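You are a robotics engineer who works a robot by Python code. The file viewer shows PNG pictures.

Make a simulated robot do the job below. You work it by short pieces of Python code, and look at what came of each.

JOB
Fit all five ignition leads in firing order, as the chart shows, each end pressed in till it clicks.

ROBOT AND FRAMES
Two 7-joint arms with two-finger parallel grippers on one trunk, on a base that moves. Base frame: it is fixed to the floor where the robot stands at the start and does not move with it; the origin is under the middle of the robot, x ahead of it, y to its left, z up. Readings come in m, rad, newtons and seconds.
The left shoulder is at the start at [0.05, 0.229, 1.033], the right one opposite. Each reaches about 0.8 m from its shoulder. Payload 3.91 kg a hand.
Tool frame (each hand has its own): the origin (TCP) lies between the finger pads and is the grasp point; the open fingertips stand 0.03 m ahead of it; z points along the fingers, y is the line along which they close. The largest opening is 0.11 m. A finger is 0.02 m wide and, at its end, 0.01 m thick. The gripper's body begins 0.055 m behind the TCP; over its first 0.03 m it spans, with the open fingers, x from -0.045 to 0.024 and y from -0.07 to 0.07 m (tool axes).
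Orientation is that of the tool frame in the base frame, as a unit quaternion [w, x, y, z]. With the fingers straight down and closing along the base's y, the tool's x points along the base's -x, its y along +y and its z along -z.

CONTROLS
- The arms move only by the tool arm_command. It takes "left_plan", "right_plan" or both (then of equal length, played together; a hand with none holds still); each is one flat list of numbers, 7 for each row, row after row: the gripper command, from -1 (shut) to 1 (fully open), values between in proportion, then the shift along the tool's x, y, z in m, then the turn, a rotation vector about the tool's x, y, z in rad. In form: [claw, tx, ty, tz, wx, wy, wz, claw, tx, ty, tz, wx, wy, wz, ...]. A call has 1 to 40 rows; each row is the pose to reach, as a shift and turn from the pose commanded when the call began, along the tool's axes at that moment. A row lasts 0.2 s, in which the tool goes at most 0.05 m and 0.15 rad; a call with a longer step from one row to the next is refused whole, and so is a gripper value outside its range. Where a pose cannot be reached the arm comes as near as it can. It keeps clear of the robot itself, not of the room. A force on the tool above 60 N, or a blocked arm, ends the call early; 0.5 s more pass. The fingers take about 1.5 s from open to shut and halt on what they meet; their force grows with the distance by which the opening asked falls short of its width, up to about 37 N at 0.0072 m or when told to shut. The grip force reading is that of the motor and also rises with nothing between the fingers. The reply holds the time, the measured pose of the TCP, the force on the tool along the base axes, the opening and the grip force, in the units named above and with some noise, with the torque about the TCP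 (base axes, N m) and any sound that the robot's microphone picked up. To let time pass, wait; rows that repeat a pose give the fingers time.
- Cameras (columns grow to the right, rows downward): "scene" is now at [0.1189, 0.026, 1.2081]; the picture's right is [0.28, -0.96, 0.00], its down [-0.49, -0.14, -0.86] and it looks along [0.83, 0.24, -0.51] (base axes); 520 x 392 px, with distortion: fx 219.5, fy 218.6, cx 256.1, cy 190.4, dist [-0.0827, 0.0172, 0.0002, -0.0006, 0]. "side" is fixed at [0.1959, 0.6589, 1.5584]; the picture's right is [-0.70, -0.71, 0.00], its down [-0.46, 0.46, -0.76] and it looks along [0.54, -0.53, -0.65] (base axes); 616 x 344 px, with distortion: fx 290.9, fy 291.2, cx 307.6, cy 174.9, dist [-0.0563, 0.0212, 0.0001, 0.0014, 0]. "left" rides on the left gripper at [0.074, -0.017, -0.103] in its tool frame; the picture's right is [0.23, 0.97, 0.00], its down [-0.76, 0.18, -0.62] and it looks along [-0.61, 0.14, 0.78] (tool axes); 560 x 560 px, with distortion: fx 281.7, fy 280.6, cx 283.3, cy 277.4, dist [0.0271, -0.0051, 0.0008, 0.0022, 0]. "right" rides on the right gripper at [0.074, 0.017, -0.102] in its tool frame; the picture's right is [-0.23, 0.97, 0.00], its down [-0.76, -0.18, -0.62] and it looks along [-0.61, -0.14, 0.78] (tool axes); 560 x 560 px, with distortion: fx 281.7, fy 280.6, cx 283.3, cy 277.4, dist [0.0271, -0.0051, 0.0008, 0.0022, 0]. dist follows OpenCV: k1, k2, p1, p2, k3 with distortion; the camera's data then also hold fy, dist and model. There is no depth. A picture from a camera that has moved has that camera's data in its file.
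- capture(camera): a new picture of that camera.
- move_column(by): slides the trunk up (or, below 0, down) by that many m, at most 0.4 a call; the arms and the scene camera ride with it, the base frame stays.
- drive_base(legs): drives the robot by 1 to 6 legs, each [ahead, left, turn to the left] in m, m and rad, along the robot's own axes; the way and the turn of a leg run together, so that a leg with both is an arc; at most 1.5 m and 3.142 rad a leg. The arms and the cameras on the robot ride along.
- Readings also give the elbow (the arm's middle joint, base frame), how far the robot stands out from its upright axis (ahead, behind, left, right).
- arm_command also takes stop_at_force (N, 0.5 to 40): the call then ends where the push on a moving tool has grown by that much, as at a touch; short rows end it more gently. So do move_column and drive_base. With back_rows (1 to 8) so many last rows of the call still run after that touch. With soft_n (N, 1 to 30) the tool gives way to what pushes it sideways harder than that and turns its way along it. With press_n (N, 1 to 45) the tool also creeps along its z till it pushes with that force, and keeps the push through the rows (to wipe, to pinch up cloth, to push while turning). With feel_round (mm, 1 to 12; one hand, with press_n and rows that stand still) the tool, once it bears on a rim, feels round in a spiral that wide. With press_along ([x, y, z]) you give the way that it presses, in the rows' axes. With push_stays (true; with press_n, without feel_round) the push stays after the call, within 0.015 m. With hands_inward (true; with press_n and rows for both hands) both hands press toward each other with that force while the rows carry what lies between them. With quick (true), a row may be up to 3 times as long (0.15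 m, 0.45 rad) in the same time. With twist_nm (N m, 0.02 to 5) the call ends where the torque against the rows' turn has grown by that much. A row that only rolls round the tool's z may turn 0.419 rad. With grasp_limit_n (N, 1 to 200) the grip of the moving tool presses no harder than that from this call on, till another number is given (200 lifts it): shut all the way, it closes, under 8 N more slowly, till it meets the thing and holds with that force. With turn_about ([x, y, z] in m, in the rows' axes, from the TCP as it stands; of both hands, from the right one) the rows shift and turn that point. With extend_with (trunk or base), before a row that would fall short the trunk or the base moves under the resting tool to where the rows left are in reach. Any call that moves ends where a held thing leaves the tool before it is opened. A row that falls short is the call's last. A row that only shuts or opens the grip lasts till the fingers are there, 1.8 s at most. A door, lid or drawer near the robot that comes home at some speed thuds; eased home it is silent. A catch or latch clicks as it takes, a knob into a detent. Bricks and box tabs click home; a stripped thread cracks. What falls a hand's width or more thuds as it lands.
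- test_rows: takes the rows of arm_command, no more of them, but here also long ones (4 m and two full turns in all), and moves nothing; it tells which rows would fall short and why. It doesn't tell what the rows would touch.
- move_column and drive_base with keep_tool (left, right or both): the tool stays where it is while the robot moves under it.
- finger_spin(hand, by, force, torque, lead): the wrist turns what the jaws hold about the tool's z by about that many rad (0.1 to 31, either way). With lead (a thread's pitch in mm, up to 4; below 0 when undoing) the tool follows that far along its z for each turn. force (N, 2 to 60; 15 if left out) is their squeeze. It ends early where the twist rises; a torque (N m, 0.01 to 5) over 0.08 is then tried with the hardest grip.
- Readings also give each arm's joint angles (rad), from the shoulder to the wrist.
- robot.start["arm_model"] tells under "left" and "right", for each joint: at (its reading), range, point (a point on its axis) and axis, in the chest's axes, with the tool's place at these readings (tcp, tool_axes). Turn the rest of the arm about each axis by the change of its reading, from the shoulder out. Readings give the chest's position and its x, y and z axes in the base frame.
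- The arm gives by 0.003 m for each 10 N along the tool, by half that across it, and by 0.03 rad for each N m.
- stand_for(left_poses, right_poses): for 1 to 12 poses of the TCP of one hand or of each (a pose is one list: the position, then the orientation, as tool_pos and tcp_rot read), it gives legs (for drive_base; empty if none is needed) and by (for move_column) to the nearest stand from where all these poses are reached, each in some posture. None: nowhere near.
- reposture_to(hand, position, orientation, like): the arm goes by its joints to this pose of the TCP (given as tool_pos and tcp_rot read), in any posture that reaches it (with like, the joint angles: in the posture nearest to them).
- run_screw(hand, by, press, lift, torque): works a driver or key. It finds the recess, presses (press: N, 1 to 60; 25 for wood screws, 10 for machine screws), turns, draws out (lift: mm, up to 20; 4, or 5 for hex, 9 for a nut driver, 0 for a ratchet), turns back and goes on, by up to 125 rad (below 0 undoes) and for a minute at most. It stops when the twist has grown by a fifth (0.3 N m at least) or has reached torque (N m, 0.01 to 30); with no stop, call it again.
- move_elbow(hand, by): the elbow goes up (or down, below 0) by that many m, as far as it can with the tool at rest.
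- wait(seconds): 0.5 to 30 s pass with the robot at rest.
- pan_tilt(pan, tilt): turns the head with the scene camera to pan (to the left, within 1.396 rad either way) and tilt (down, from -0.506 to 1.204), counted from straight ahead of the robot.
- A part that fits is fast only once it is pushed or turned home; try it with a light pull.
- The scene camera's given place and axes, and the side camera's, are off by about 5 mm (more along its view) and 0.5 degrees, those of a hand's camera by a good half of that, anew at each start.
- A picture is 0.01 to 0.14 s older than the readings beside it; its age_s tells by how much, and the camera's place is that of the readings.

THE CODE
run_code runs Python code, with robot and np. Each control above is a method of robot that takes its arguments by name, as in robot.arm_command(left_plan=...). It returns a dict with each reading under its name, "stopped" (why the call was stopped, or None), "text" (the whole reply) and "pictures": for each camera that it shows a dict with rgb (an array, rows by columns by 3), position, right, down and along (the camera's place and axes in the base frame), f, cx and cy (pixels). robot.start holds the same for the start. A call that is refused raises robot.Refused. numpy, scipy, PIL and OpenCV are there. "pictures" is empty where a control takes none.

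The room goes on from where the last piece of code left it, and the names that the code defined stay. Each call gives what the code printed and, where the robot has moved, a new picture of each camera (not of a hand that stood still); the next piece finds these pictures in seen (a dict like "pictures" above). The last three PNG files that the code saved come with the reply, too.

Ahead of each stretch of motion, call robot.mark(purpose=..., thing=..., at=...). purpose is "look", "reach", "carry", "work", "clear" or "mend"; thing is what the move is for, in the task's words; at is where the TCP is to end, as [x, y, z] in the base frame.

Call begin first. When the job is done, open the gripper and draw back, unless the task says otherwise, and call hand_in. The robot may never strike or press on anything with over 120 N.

Request:
begin()

```text
The code runs in /workdir/runs/start0.
t: 0.0
left_tool_pos: [0.3833, 0.1631, 1.1541]
left_tcp_rot: [0.001, 0.0, 1.0, 0.0]
left_ft_force: [0.7, 0.1, 0.7]
left_torque: [0.01, 0.01, 0.03]
left_width: 0.1098
left_finger_force: 0.1
left_joint angles: [2.279, 0.627, -1.51, 1.571, -0.951, 2.011, -2.035]
left_elbow: [0.2472, 0.3946, 1.2047]
right_tool_pos: [0.4854, -0.2418, 1.1013]
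right_tcp_rot: [0.0, 0.0, 1.0, -0.001]
right_ft_force: [-0.7, 0.7, 0.1]
right_torque: [-0.01, 0.0, 0.0]
right_width: 0.11
right_finger_force: 0.0
right_joint angles: [2.079, 0.674, -1.525, 1.325, -1.251, 2.011, -2.409]
right_elbow: [0.2706, -0.4045, 1.1549]
trunk travel left (down, up): [-0.253, 0.25]
robot x, y, heading: [-0.0013, -0.0055, -0.004]
stands out: [0.533, 0.295, 0.458, 0.47]
chest position: [-0.0001, -0.0005, 1.0334]
chest axes: [[1.0, 0.0, 0.0], [0.0, 1.0, 0.0], [0.0, 0.0, 1.0]]
head pan, tilt: [0.283, 0.534]
at 0 s; pictures: scene, right, left, side
```

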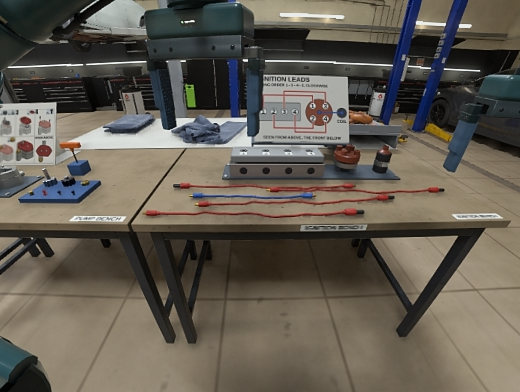

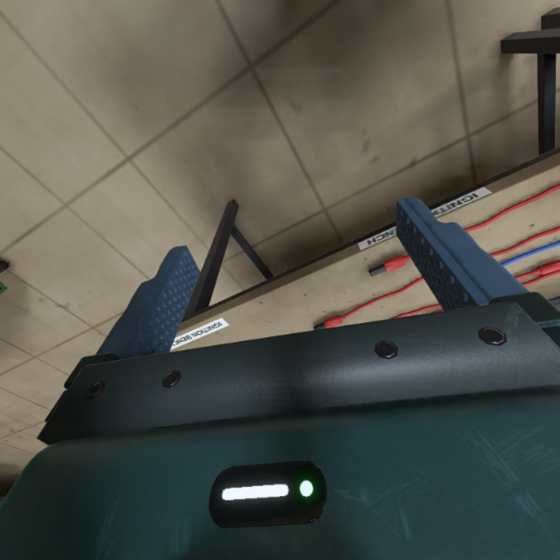

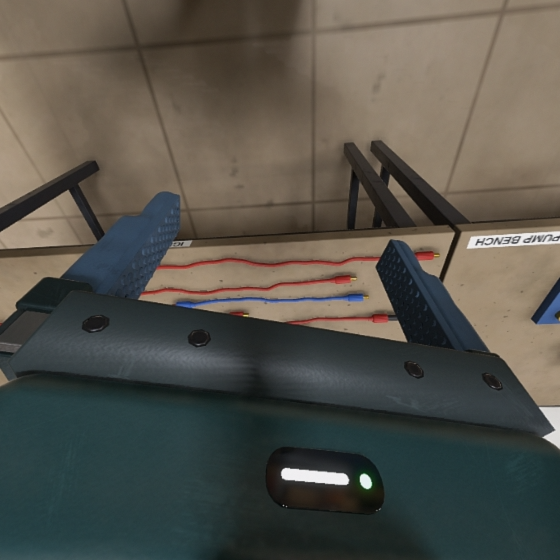

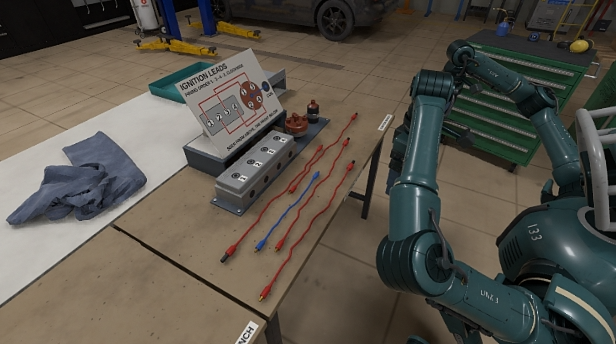

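```python
import cv2, json
from PIL import Image
print(robot.start.keys())
P=robot.start['pictures']
for k,v in P.items():
    print(k,{a:(b if a!='rgb' else b.shape) for a,b in v.items()})
def crop(p,x0,y0,x1,y1,s,name):
    im=Image.fromarray(p['rgb'] if isinstance(p,dict) else p).crop((x0,y0,x1,y1))
    im=im.resize((int((x1-x0)*s),int((y1-y0)*s)),Image.LANCZOS); im.save(name)
crop(P['scene'],200,60,460,240,5,'a.png')
crop(P['side'],160,40,400,310,4.5,'b.png')
print(robot.start['arm_model'])
```

```text
dict_keys(['stopped', 'text', 't', 'left_tool_pos', 'left_tcp_rot', 'left_ft_force', 'left_torque', 'left_width', 'left_finger_force', 'left_joint angles', 'left_elbow', 'right_tool_pos', 'right_tcp_rot', 'right_ft_force', 'right_torque', 'right_width', 'right_finger_force', 'right_joint angles', 'right_elbow', 'trunk travel left (down, up)', 'robot x, y, heading', 'stands out', 'chest position', 'chest axes', 'head pan, tilt', 'pictures', 'arm_model'])
scene {'position': array([0.1189, 0.026 , 1.2081]), 'right': array([ 0.2786, -0.9604,  0.    ]), 'down': array([-0.4889, -0.1418, -0.8607]), 'along': array([ 0.8266,  0.2398, -0.5091]), 'f': 219.5, 'cx': 256.1, 'cy': 190.4, 'fy': 218.6, 'dist': array([-0.0827,  0.0172,  0.0002, -0.0006,  0.    ]), 'model': 'radial', 'age_s': 0.113, 'rgb': (392, 520, 3)}
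right {'position': array([ 0.4124, -0.2239,  1.2018]), 'right': array([ 2.265e-01,  9.741e-01, -9.000e-04]), 'down': array([ 0.762 , -0.1767,  0.6231]), 'along': array([ 0.6067, -0.1417, -0.7822]), 'f': 281.7, 'cx': 283.3, 'cy': 277.4, 'fy': 280.6, 'dist': array([ 0.0271, -0.0051,  0.0008,  0.0022,  0.    ]), 'model': 'radial', 'age_s': 0.11, 'rgb': (560, 560, 3)}
left {'position': array([0.3088, 0.1472, 1.2558]), 'right': array([-0.2262,  0.9741, -0.0011]), 'down': array([0.7608, 0.1773, 0.6244]), 'along': array([ 0.6083,  0.1404, -0.7812]), 'f': 281.7, 'cx': 283.3, 'cy': 277.4, 'fy': 280.6, 'dist': array([ 0.0271, -0.0051,  0.0008,  0.0022,  0.    ]), 'model': 'radial', 'age_s': 0.118, 'rgb': (560, 560, 3)}
side {'position': array([0.1959, 0.6589, 1.5584]), 'right': array([-0.7048, -0.7094,  0.    ]), 'down': array([-0.4637,  0.4607, -0.7568]), 'along': array([ 0.5369, -0.5334, -0.6536]), 'f': 290.9, 'cx': 307.6, 'cy': 174.9, 'fy': 291.2, 'dist': array([-0.0563,  0.0212,  0.0001,  0.0014,  0.    ]), 'model': 'radial', 'age_s': 0.134, 'rgb': (344, 616, 3)}
{'left': {'at': [2.2787, 0.62605, -1.51058, 1.57062, -0.95051, 2.00992, -2.0354], 'range': [[-1.15192, 2.96706], [-0.40143, 2.56563], [-2.56563, 2.56563], [0.03491, 2.51327], [-2.86234, 2.86234], [-2.00713, 2.00713], [-3.00197, 3.00197]], 'point': [[0.05, 0.1646, 0.0], [0.05, 0.229, 0.0], [0.1073, 0.2835, 0.049], [0.249, 0.3944, 0.1719], [0.3002, 0.3285, 0.2233], [0.3829, 0.1635, 0.3102], [0.383, 0.1635, 0.2552]], 'axis': [[0.0, -1.0, 0.0], [-0.6502, 0.0, 0.7598], [-0.6157, -0.5859, -0.5269], [0.6758, -0.0488, -0.7354], [-0.4053, 0.8088, -0.4261], [0.8938, 0.4485, 0.0011], [-0.0015, 0.0004, 1.0]], 'slides': [False, False, False, False, False, False, False], 'tcp': [0.3832, 0.1635, 0.1202], 'tool_axes': [[-1.0, -0.0006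, -0.0015], [-0.0006, 1.0, -0.0004], [0.0015, -0.0004, -1.0]]}, 'right': {'at': [2.07799, 0.67405, -1.52472, 1.32523, -1.25105, 2.00992, -2.40925], 'range': [[-1.15192, 2.96706], [-0.40143, 2.56563], [-2.56563, 2.56563], [0.03491, 2.51327], [-2.86234, 2.86234], [-2.00713, 2.00713], [-3.00197, 3.00197]], 'point': [[0.05, -0.1646, 0.0], [0.05, -0.229, 0.0], [0.1135, -0.287, 0.0353], [0.2722, -0.4069, 0.1245], [0.3475, -0.3647, 0.171], [0.4848, -0.2412, 0.2577], [0.4848, -0.2412, 0.2027]], 'axis': [[0.0, -1.0, 0.0], [0.4857, 0.0, -0.8741], [0.683, -0.6241, 0.3795], [-0.5103, -0.036, 0.8592], [0.673, 0.6053, 0.425], [-0.6686, 0.7436, -0.0002], [0.0, -0.0003, -1.0]], 'slides': [False, False, False, False, False, False, False], 'tcp': [0.4848, -0.2412, 0.0677], 'tool_axes': [[-1.0, 0.0, 0.0], [0.0, 1.0, -0.0003], [0.0, -0.0003, -1.0]]}}
at 0 s; pictures: a.png, b.png
```

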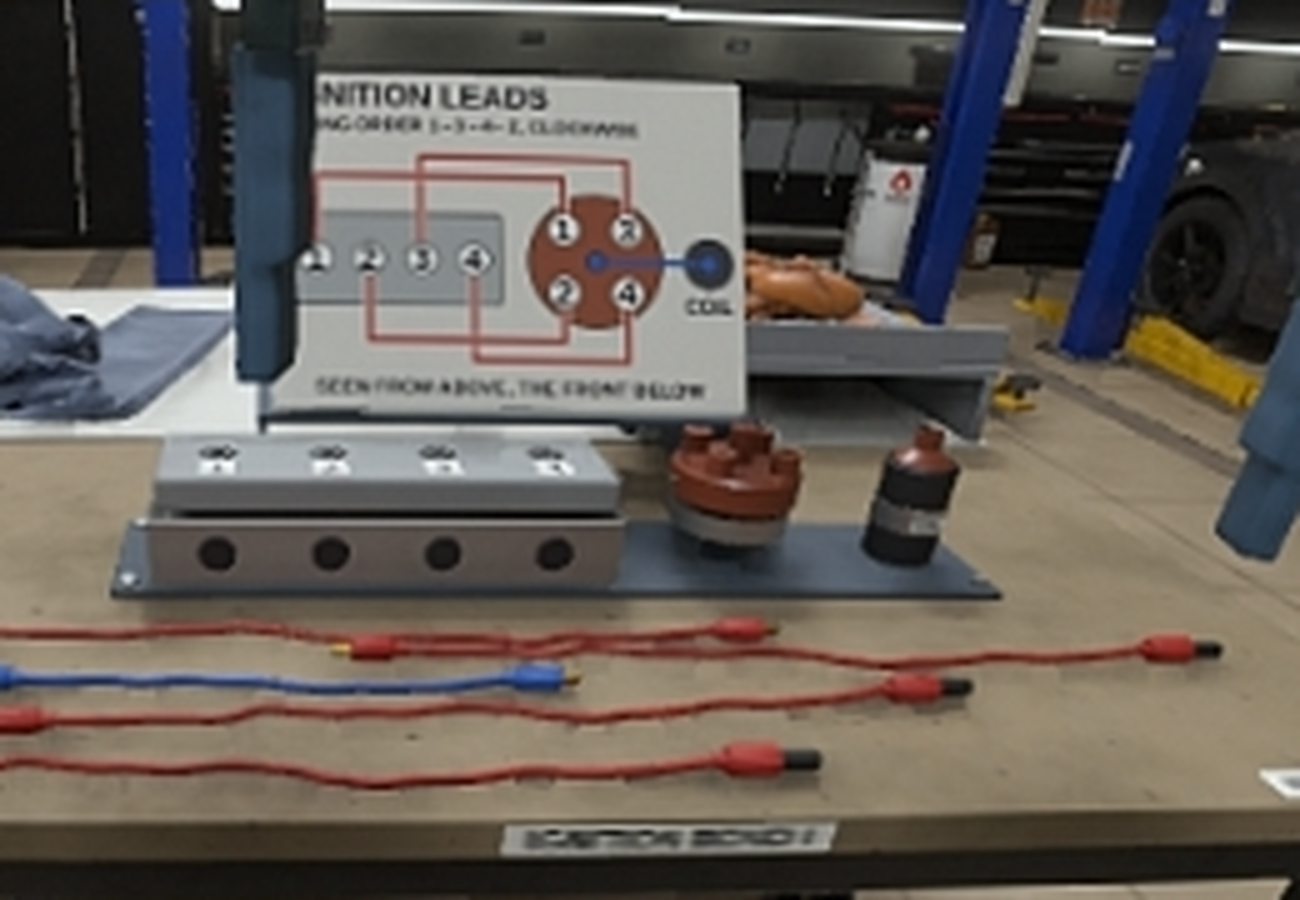

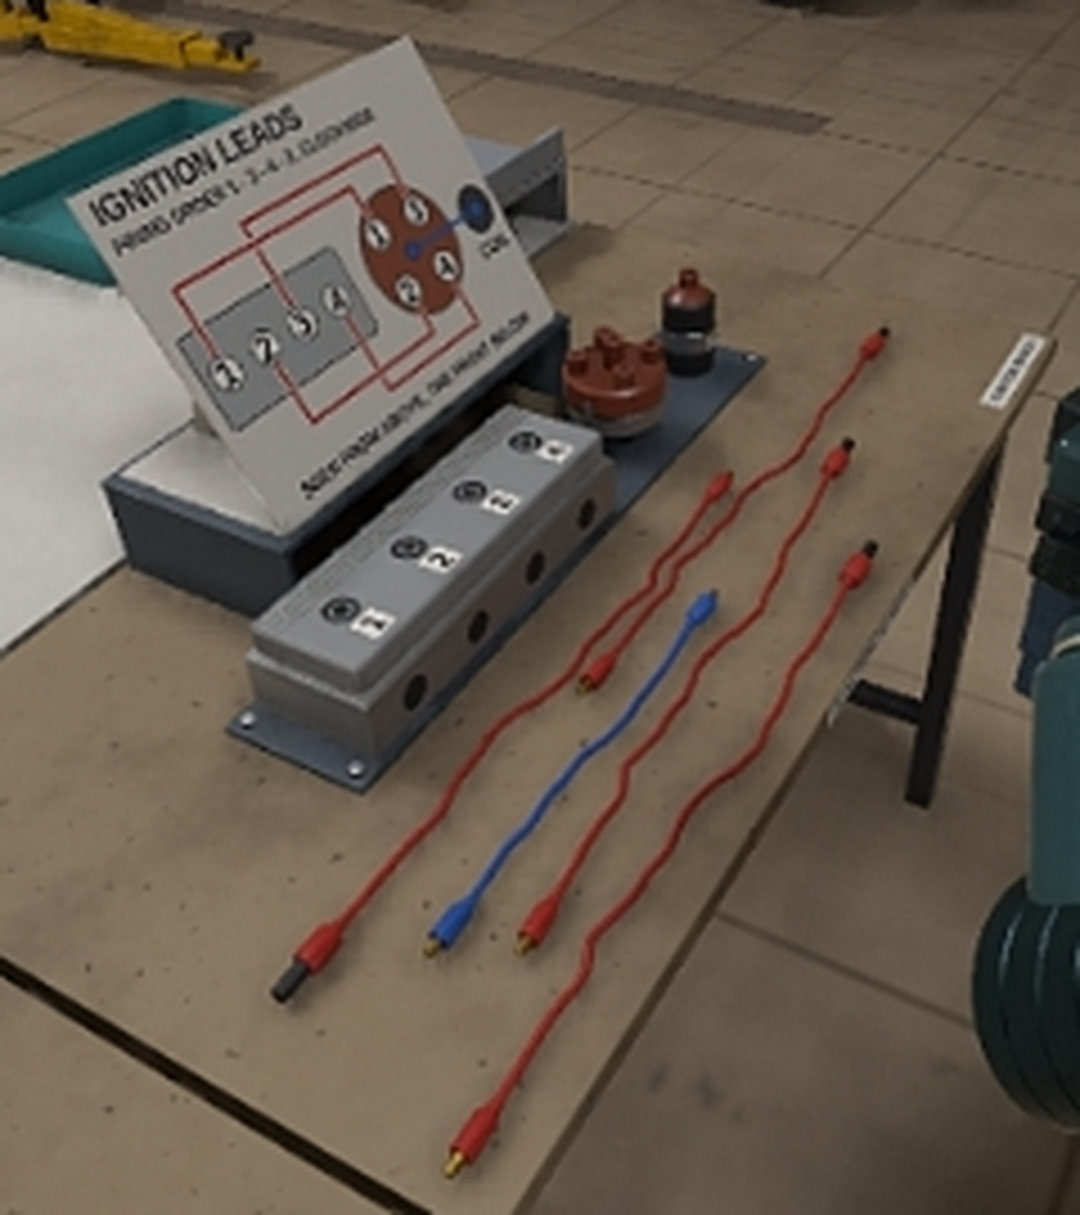

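```python
from scipy.spatial.transform import Rotation as Rot
np.set_printoptions(precision=4,suppress=True,linewidth=150)
def KD(p): return np.array([[p['f'],0,p['cx']],[0,p['fy'],p['cy']],[0,0,1.]]),np.array(p['dist'],float)
def Rc(p):
    M=np.array([p['right'],p['down'],p['along']]).T
    U,_,Vt=np.linalg.svd(M); return U@Vt
def ray(p,uv):
    K,D=KD(p)
    x=cv2.undistortPointsIter(np.array([[uv]],float),K,D,None,None,(3,100,1e-9))[0,0]
    d=Rc(p)@np.array([x[0],x[1],1]); return np.array(p['position']),d/np.linalg.norm(d)
def onz(p,uv,z):
    o,d=ray(p,uv); return o+d*(z-o[2])/d[2]
def proj(p,X):
    K,D=KD(p); X=np.atleast_2d(np.array(X,float))
    Xc=(X-np.array(p['position']))@Rc(p)
    return cv2.projectPoints(Xc,np.zeros(3),np.zeros(3),K,D)[0][:,0].squeeze()
def tri(obs):
    A=np.zeros((3,3));b=np.zeros(3)
    for p,uv in obs:
        o,d=ray(p,uv); M=np.eye(3)-np.outer(d,d);A+=M;b+=M@o
    X=np.linalg.solve(A,b)
    return X,[np.round(proj(p,X)-uv,1) for p,uv in obs]
def avg(cam,n=8):
    ps=[]
    for i in range(n):
        r=robot.capture(camera=cam); ps.append(r['pictures'][cam])
    p=dict(ps[-1]); p['rgb']=np.clip(np.mean([q['rgb'].astype(float) for q in ps],0)+.5,0,255).astype(np.uint8)
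    for k in ['position','right','down','along']: p[k]=np.mean([q[k] for q in ps],0)
    return p
from PIL import ImageDraw
def crop(p,x0,y0,x1,y1,s,name,pts=None,grid=10,gain=1.0):
    x0,y0,x1,y1=[int(round(a)) for a in (x0,y0,x1,y1)]
    a=p['rgb'] if isinstance(p,dict) else p
    if gain!=1: a=np.clip(255*(a/255.)**(1/gain),0,255).astype(np.uint8)
    im=Image.fromarray(a).crop((x0,y0,x1,y1))
    im=im.resize((int((x1-x0)*s),int((y1-y0)*s)),Image.BICUBIC)
    d=ImageDraw.Draw(im)
    if grid:
        for x in range((x0//grid+1)*grid,x1,grid):
            X=(x-x0+.5)*s; d.line([X,0,X,8],fill=(255,255,0)); d.text((X-8,9),str(x),fill=(255,255,0))
        for y in range((y0//grid+1)*grid,y1,grid):
            Y=(y-y0+.5)*s; d.line([0,Y,8,Y],fill=(255,255,0)); d.text((10,Y-5),str(y),fill=(255,255,0))
    if pts is not None:
        for u,v in np.atleast_2d(pts):
            X=(u-x0+.5)*s;Y=(v-y0+.5)*s
            d.ellipse([X-1.5,Y-1.5,X+1.5,Y+1.5],fill=(0,255,0))
    im.save(name)
S0=avg('scene'); D0=avg('side')
crop(S0,215,130,405,190,8,'a.png')
crop(D0,205,90,335,220,9,'b.png')
crop(S0,135,170,455,240,5,'c.png')
```

```text
at 0 s; pictures: a.png, b.png, c.png
```

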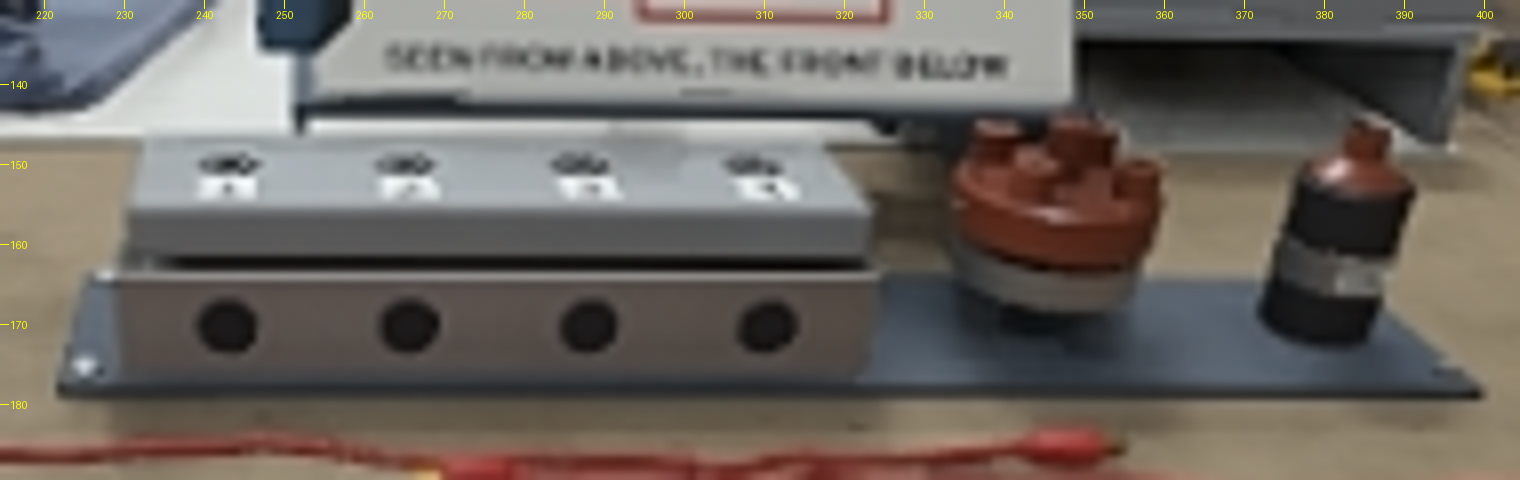

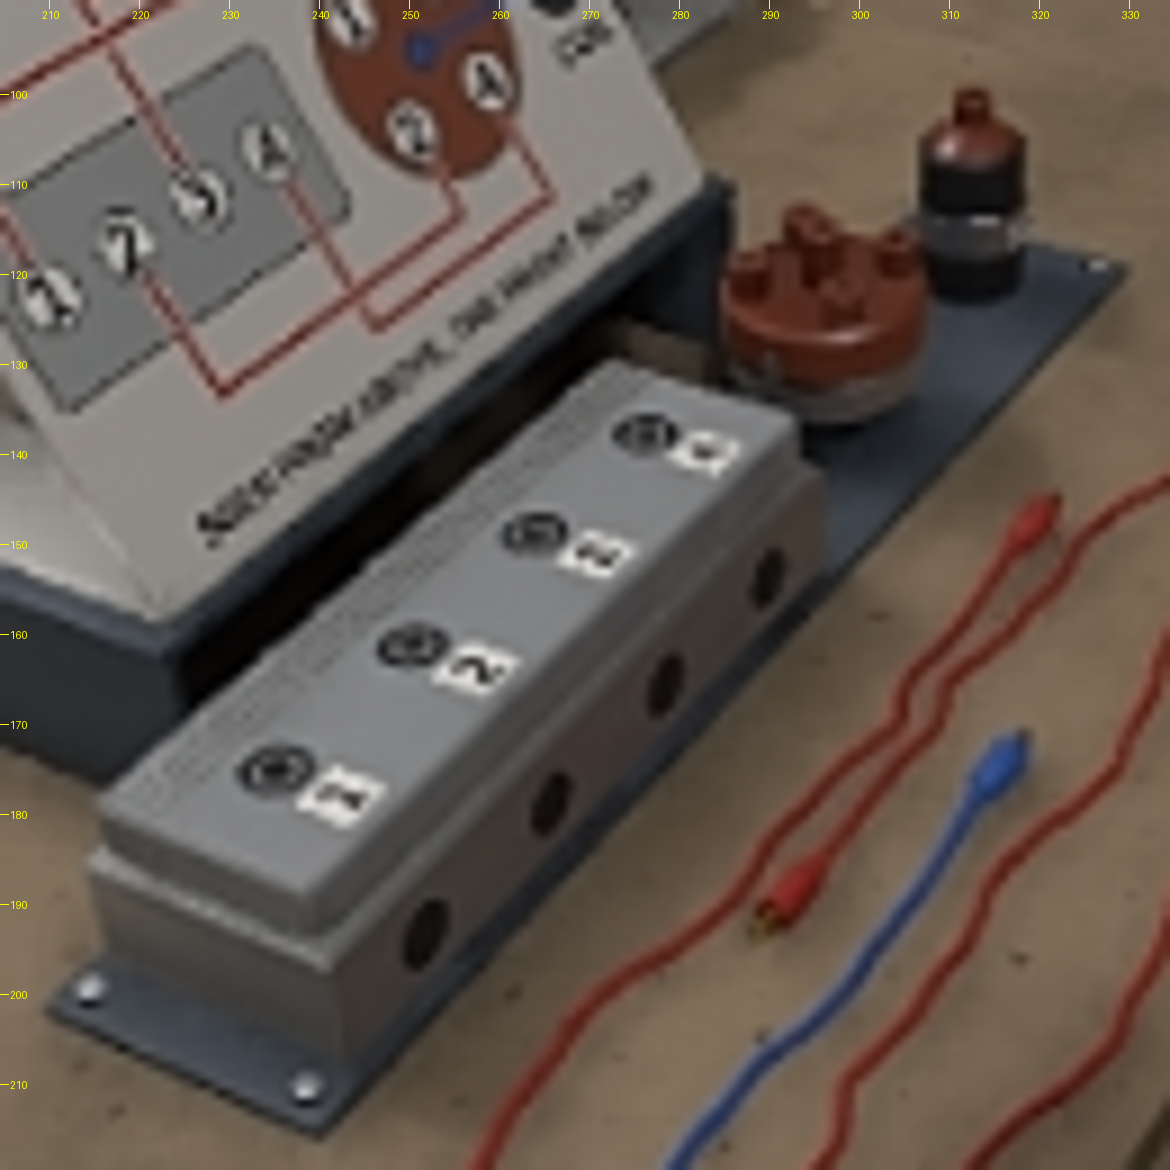

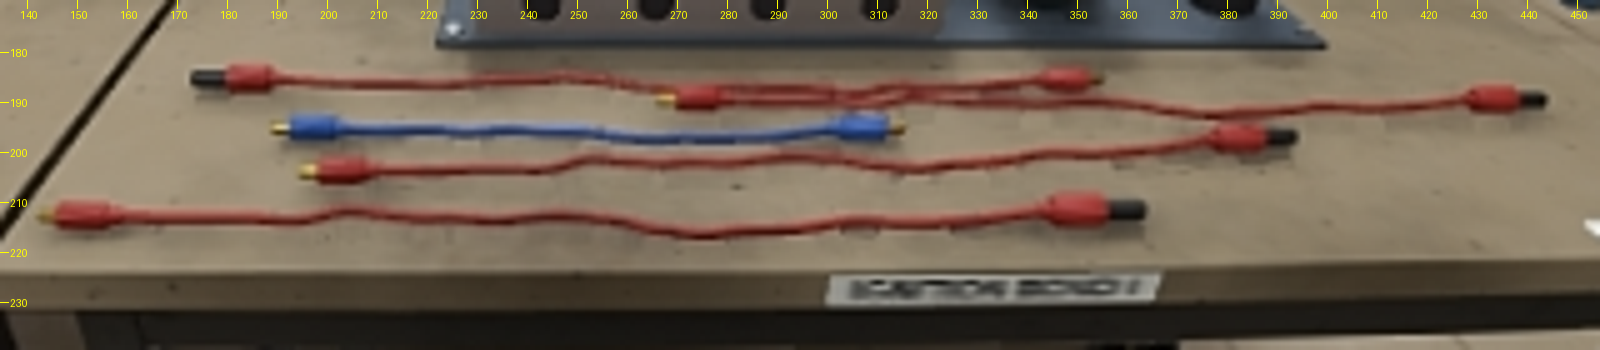

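```python
L0=avg('left'); R0=avg('right')
crop(D0,210,215,310,310,10,'a.png')
crop(D0,280,95,400,200,10,'b.png')
crop(L0,140,230,460,340,5,'c.png')
```

```text
at 0 s; pictures: a.png, b.png, c.png
```

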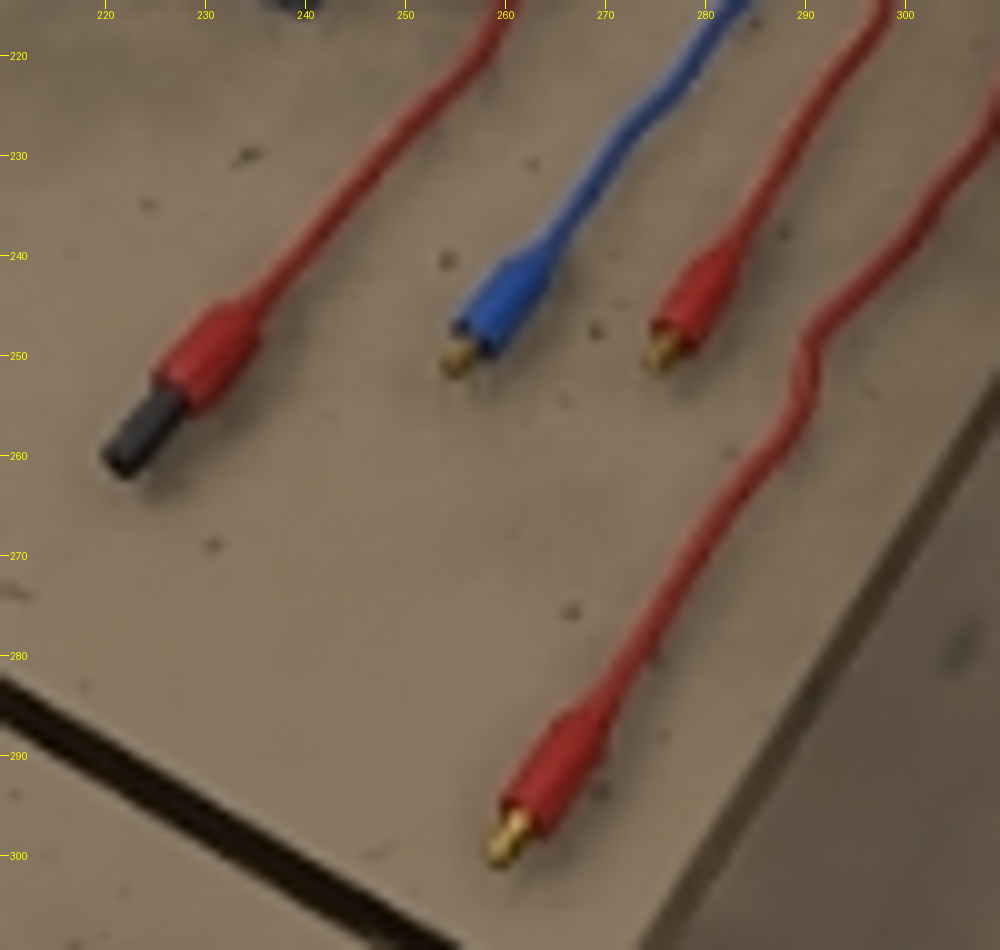

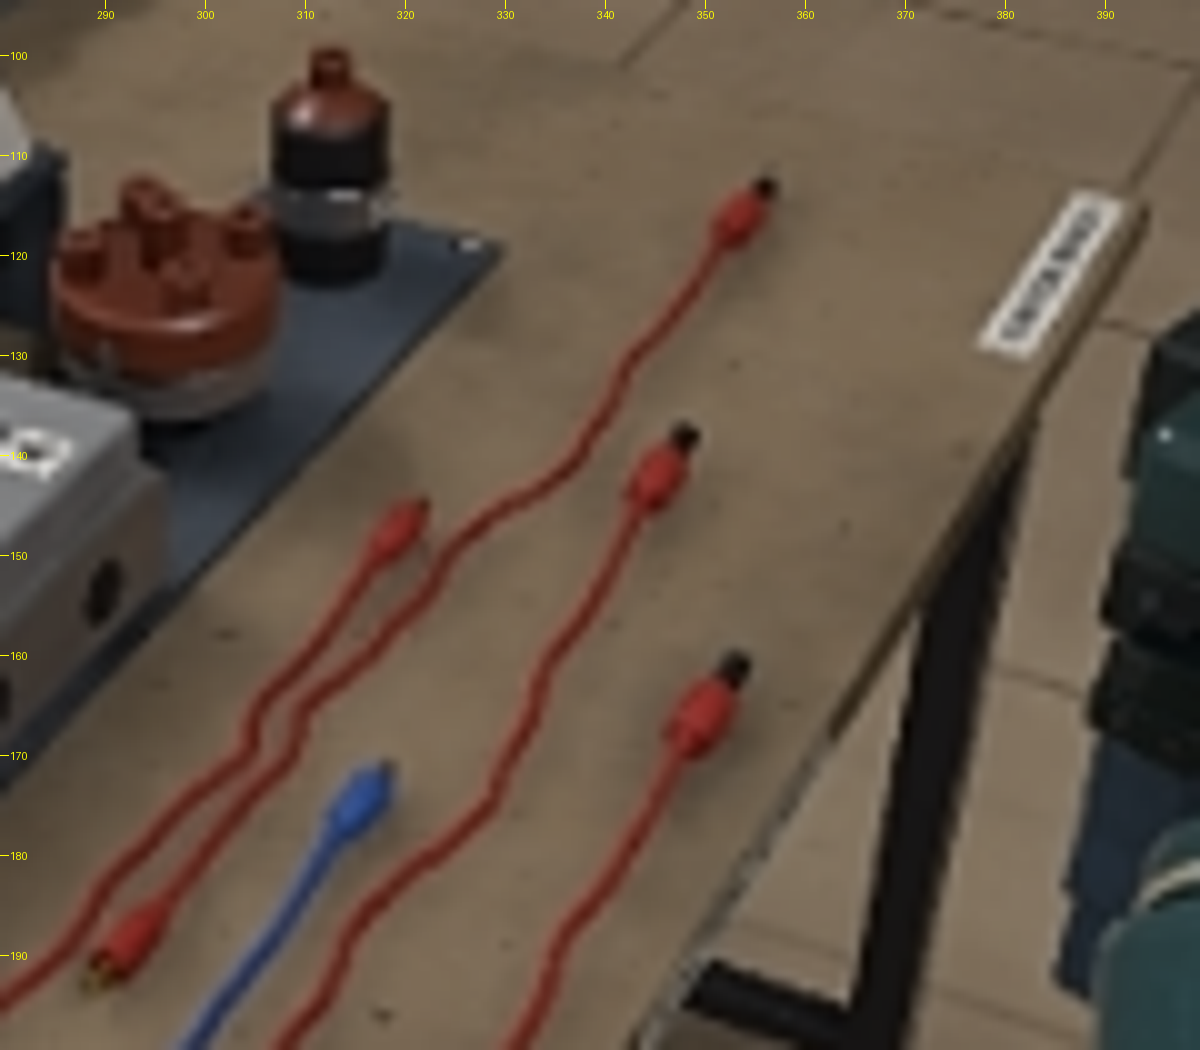

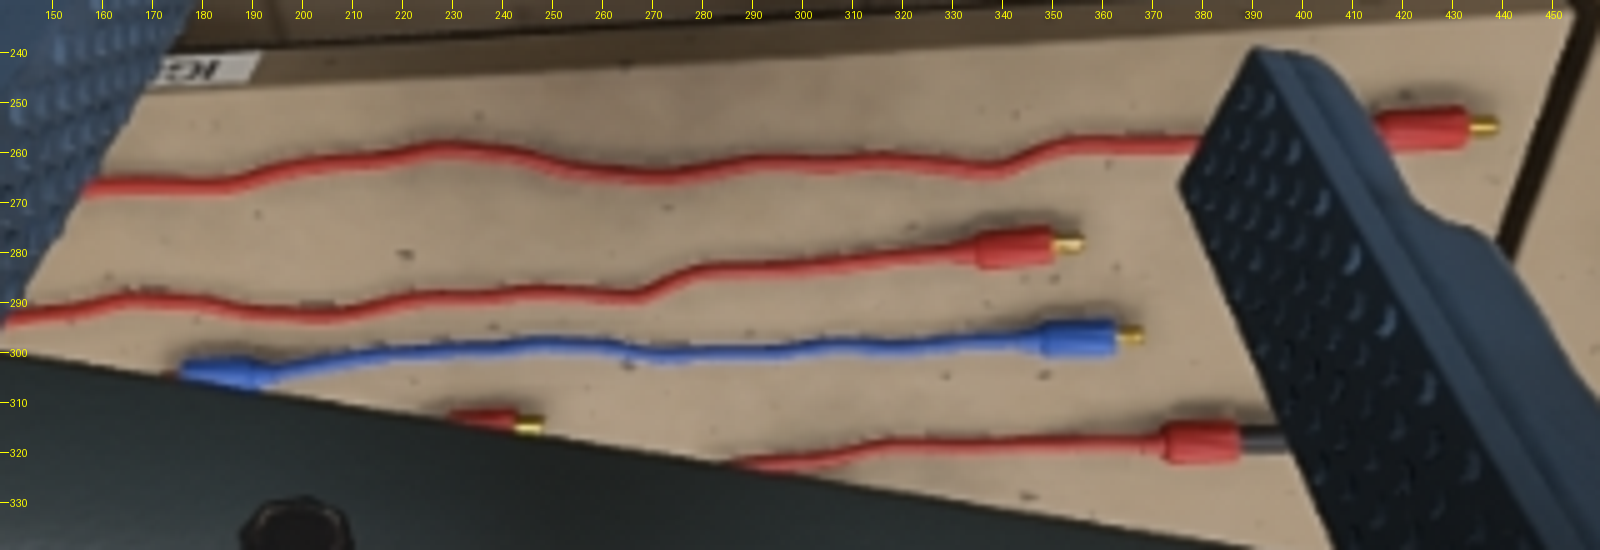

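```python
crop(R0,300,170,560,340,6,'a.png')
F={
'p1':[(S0,(243.2,149.9)),(D0,(235.1,175.2))],
'p2':[(S0,(265.1,149.9)),(D0,(250.4,161.3))],
'p3':[(S0,(287.1,149.9)),(D0,(263.9,148.9))],
'p4':[(S0,(308.8,149.9)),(D0,(276.3,137.8))],
'coil':[(S0,(386.0,145.2)),(D0,(312.5,100.0))],
't1':[(S0,(339.1,145.2)),(D0,(287.6,118.4))],
't4':[(S0,(357,150.2)),(D0,(304.2,115.6))],
't2':[(S0,(343.9,150.2)),(D0,(298.0,121.3))],
'tc':[(S0,(348.5,144.8)),(D0,(295.5,115))],
't3':[(S0,(351.7,145.2)),(D0,(293.5,113.2))],
'plFL':[(S0,(221.7,177.6)),(D0,(240,215))],
'plFR':[(S0,(399.8,178.3)),(D0,(329.8,119))],
'screw':[(S0,(225,175.2)),(D0,(238.5,210.5))],
'A_k_tip':[(S0,(172.7,185.1)),(D0,(221.3,261.1))],
'A_k_sh':[(S0,(179.8,185.1)),(D0,(227,254.1)),(L0,(387.3,317.6))],
'A_b_sh':[(S0,(352.5,185.2)),(D0,(320.8,146))],
'B_b_tip':[(S0,(265.8,189.5)),(D0,(288.6,192.7)),(L0,(248.2,314.3))],
'B_k_tip':[(S0,(443.5,189.4)),(D0,(356.3,113))],
'C_l_tip':[(S0,(188.7,195.1)),(D0,(254.7,251.2)),(L0,(368.2,296.7))],
'C_r_tip':[(S0,(315.5,195.3)),(D0,(318.3,171)),(L0,(171.8,304.6))],
'D_b_tip':[(S0,(194.3,203.7)),(D0,(275,251)),(L0,(356.3,278))],
'D_k_tip':[(S0,(393.8,196.8)),(D0,(348.2,137.7))],
'E_b_tip':[(S0,(141.7,212.7)),(D0,(259.3,299.9)),(L0,(439.2,254.6))],
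'E_k_tip':[(S0,(363.6,211.5)),(D0,(353.3,160.7))],
'chartBR':[(S0,(348.8,142.8)),(D0,(282.5,110))],
'chartTR':[(S0,(347.5,76.5)),(D0,(250.3,47.5))],
'chartBL':[(S0,(253,142.8)),(D0,(223,158))],
}
X={}
for k,o in F.items():
    X[k],e=tri(o); print(k,X[k],e)
```

```text
p1 [0.9045 0.3062 0.9056] [array([ 0.3, -0.4]), array([-0. ,  0.6])]
p2 [0.9301 0.2226 0.9053] [array([ 0.3, -0.5]), array([-0. ,  0.6])]
p3 [0.9577 0.1388 0.9042] [array([ 0.3, -0.4]), array([-0. ,  0.5])]
p4 [0.9836 0.0549 0.9039] [array([ 0.2, -0.3]), array([-0. ,  0.4])]
coil [ 1.0817 -0.2528  0.9264] [array([ 0.5, -0.5]), array([-0.1,  0.5])]
t1 [ 1.0486 -0.0646  0.9164] [array([ 0.5, -0.6]), array([-0.1,  0.7])]
t4 [ 1.0161 -0.1335  0.9146] [array([ 0.7, -0.8]), array([-0.2,  0.9])]
t2 [ 1.0013 -0.0821  0.9136] [array([ 0.6, -0.7]), array([-0.1,  0.8])]
tc [ 1.0345 -0.099   0.9258] [array([ 0.4, -0.5]), array([-0.1,  0.5])]
t3 [ 1.0667 -0.1163  0.9155] [array([ 0.3, -0.4]), array([-0.1,  0.5])]
plFL [0.8134 0.3649 0.8191] [array([ 0.5, -0.7]), array([0.1, 1. ])]
plFR [ 1.0339 -0.3302  0.8096] [array([ 0.8, -0.9]), array([-0.2,  0.9])]
screw [0.831  0.3582 0.8222] [array([ 0.5, -0.7]), array([0.1, 1. ])]
A_k_tip [0.6999 0.5084 0.8247] [array([ 0.7, -0.8]), array([0.2, 1.4])]
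A_k_sh [0.7101 0.4818 0.8206] [array([ 1.6, -0.2]), array([0.6, 1.5]), array([1.9, 1.4])]
A_b_sh [ 0.9039 -0.1264  0.8124] [array([ 0.4, -0.5]), array([-0.1,  0.5])]
B_b_tip [0.7767 0.1764 0.8159] [array([ 1.2, -0.6]), array([0.5, 1.6]), array([0.8, 1.5])]
B_k_tip [ 0.9792 -0.4765  0.8099] [array([ 0.8, -0.7]), array([-0.2,  0.7])]
C_l_tip [0.662  0.4159 0.8182] [array([ 1.7, -0.4]), array([0.7, 1.5]), array([1.9, 1.2])]
C_r_tip [0.7911 0.0059 0.8106] [array([ 0.4, -0.2]), array([0.3, 1.2]), array([-0.4,  1.8])]
D_b_tip [0.6205 0.3717 0.818 ] [array([ 1.5, -0.4]), array([0.7, 1.3]), array([1.6, 1.2])]
D_k_tip [ 0.8611 -0.2649  0.8109] [array([ 0.6, -0.6]), array([-0.1,  0.6])]
E_b_tip [0.5317 0.4994 0.819 ] [array([ 2.6, -0.7]), array([1., 2.]), array([2.8, 1. ])]
E_k_tip [ 0.7373 -0.1466  0.8108] [array([ 0.6, -0.7]), array([-0.1,  0.7])]
chartBR [ 1.1396 -0.1132  0.9036] [array([ 0.5, -0.6]), array([-0.1,  0.7])]
chartTR [ 1.2763 -0.0691  1.1678] [array([ 0.2, -0.3]), array([-0.1,  0.4])]
chartBL [1.0029 0.2916 0.9106] [array([ 1.1, -1.6]), array([-0.1,  2.3])]
at 0 s; pictures: a.png
```

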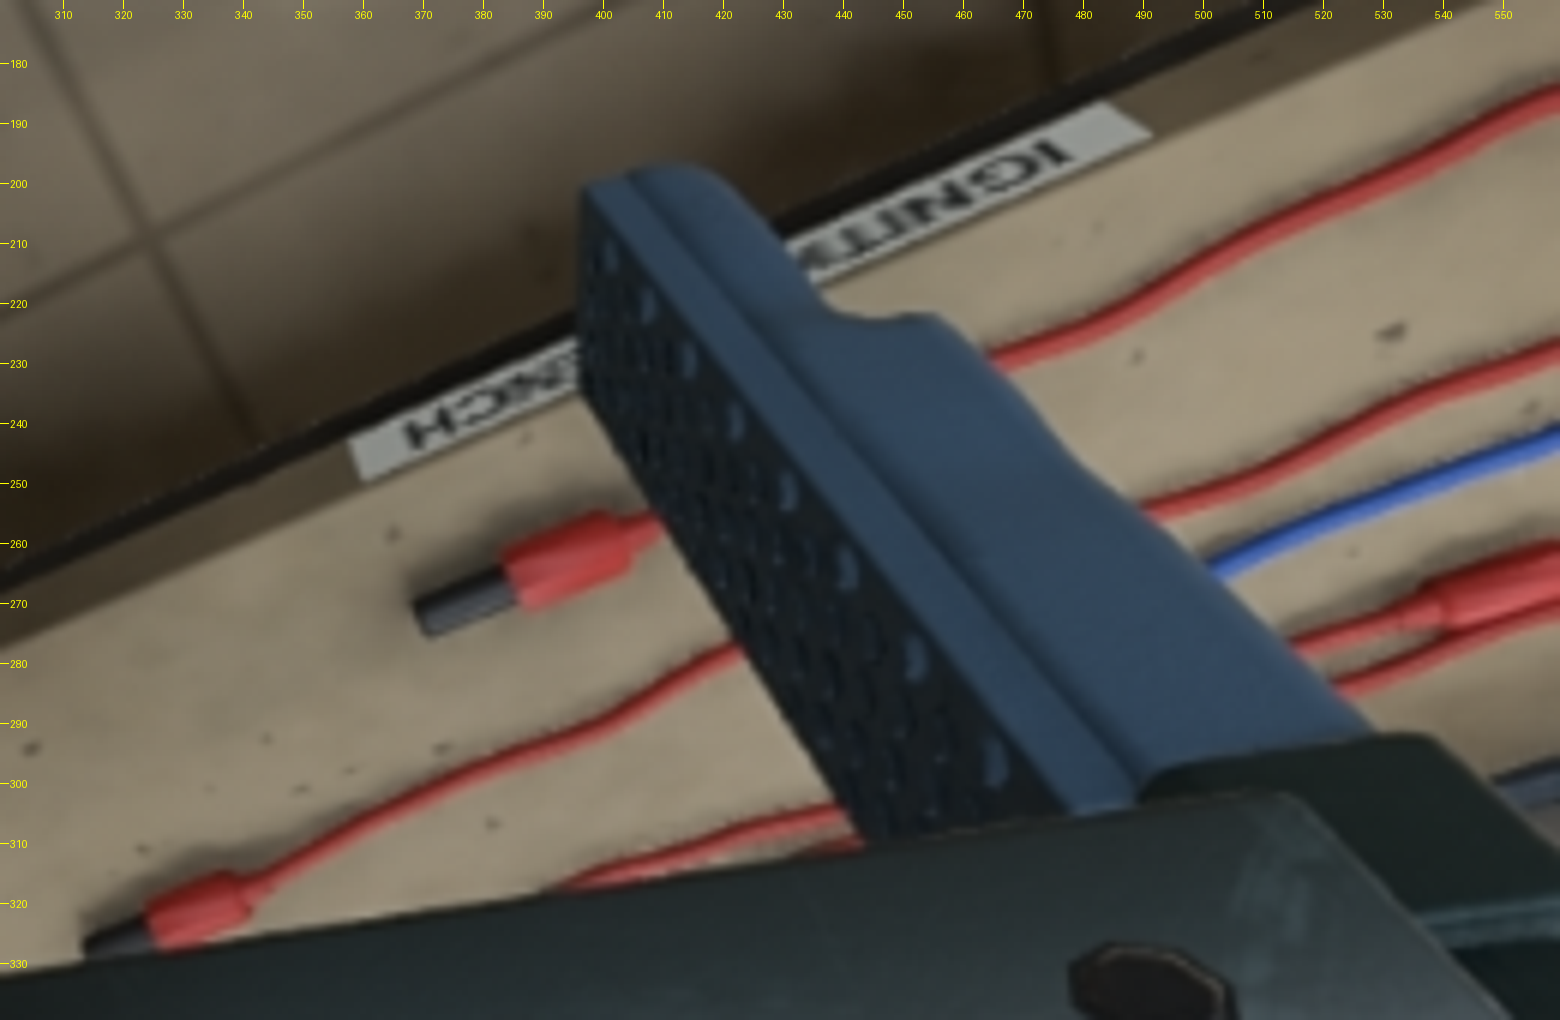

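```python
TH=0.305
RB=Rot.from_rotvec([0,0,TH]).as_matrix()
def toB(x): return np.array(x)@RB
def frB(x): return np.array(x)@RB.T
for k in X: print(k,toB(X[k]))
for n,uv,z in [('edgeL',(140,223.5),.806),('edgeM',(300,224),.805),('edgeR',(508,220),.803),('legR',(401,335),0),('legL',(191,342),0)]:
    print(n,toB(onz(S0,uv,z)))
crop(D0,360,20,616,344,4,'a.png',gain=1.6)
crop(S0,120,0,300,150,6,'b.png',gain=1.6)
```

```text
p1 [0.9547 0.0204 0.9056]
p2 [ 0.954  -0.0669  0.9053]
p3 [ 0.9551 -0.1552  0.9042]
p4 [ 0.9547 -0.243   0.9039]
coil [ 0.9559 -0.5659  0.9264]
t1 [ 0.9808 -0.3765  0.9164]
t4 [ 0.9291 -0.4325  0.9146]
t2 [ 0.9305 -0.379   0.9136]
tc [ 0.957  -0.4051  0.9258]
t3 [ 0.9825 -0.4313  0.9155]
plFL [0.8854 0.1038 0.8191]
plFR [ 0.887  -0.6255  0.8096]
screw [0.9002 0.0922 0.8222]
A_k_tip [0.8203 0.2748 0.8247]
A_k_sh [0.822  0.2463 0.8206]
A_b_sh [ 0.8242 -0.392   0.8124]
B_b_tip [ 0.7939 -0.065   0.8159]
B_k_tip [ 0.7909 -0.7485  0.8099]
C_l_tip [0.7564 0.1979 0.8182]
C_r_tip [ 0.7563 -0.232   0.8106]
D_b_tip [0.7035 0.1682 0.818 ]
D_k_tip [ 0.7418 -0.5113  0.8109]
E_b_tip [0.6571 0.3167 0.819 ]
E_k_tip [ 0.6592 -0.3613  0.8108]
chartBR [ 1.053  -0.4502  0.9036]
chartTR [ 1.1966 -0.4492  1.1678]
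chartBL [ 1.0441 -0.023   0.9106]
edgeL [0.618  0.3169 0.806 ]
edgeM [ 0.6092 -0.1483  0.805 ]
edgeR [ 0.6023 -0.825   0.803 ]
legR [ 0.644  -0.7871  0.    ]
legL [0.6524 0.3075 0.    ]
at 0 s; pictures: a.png, b.png
```

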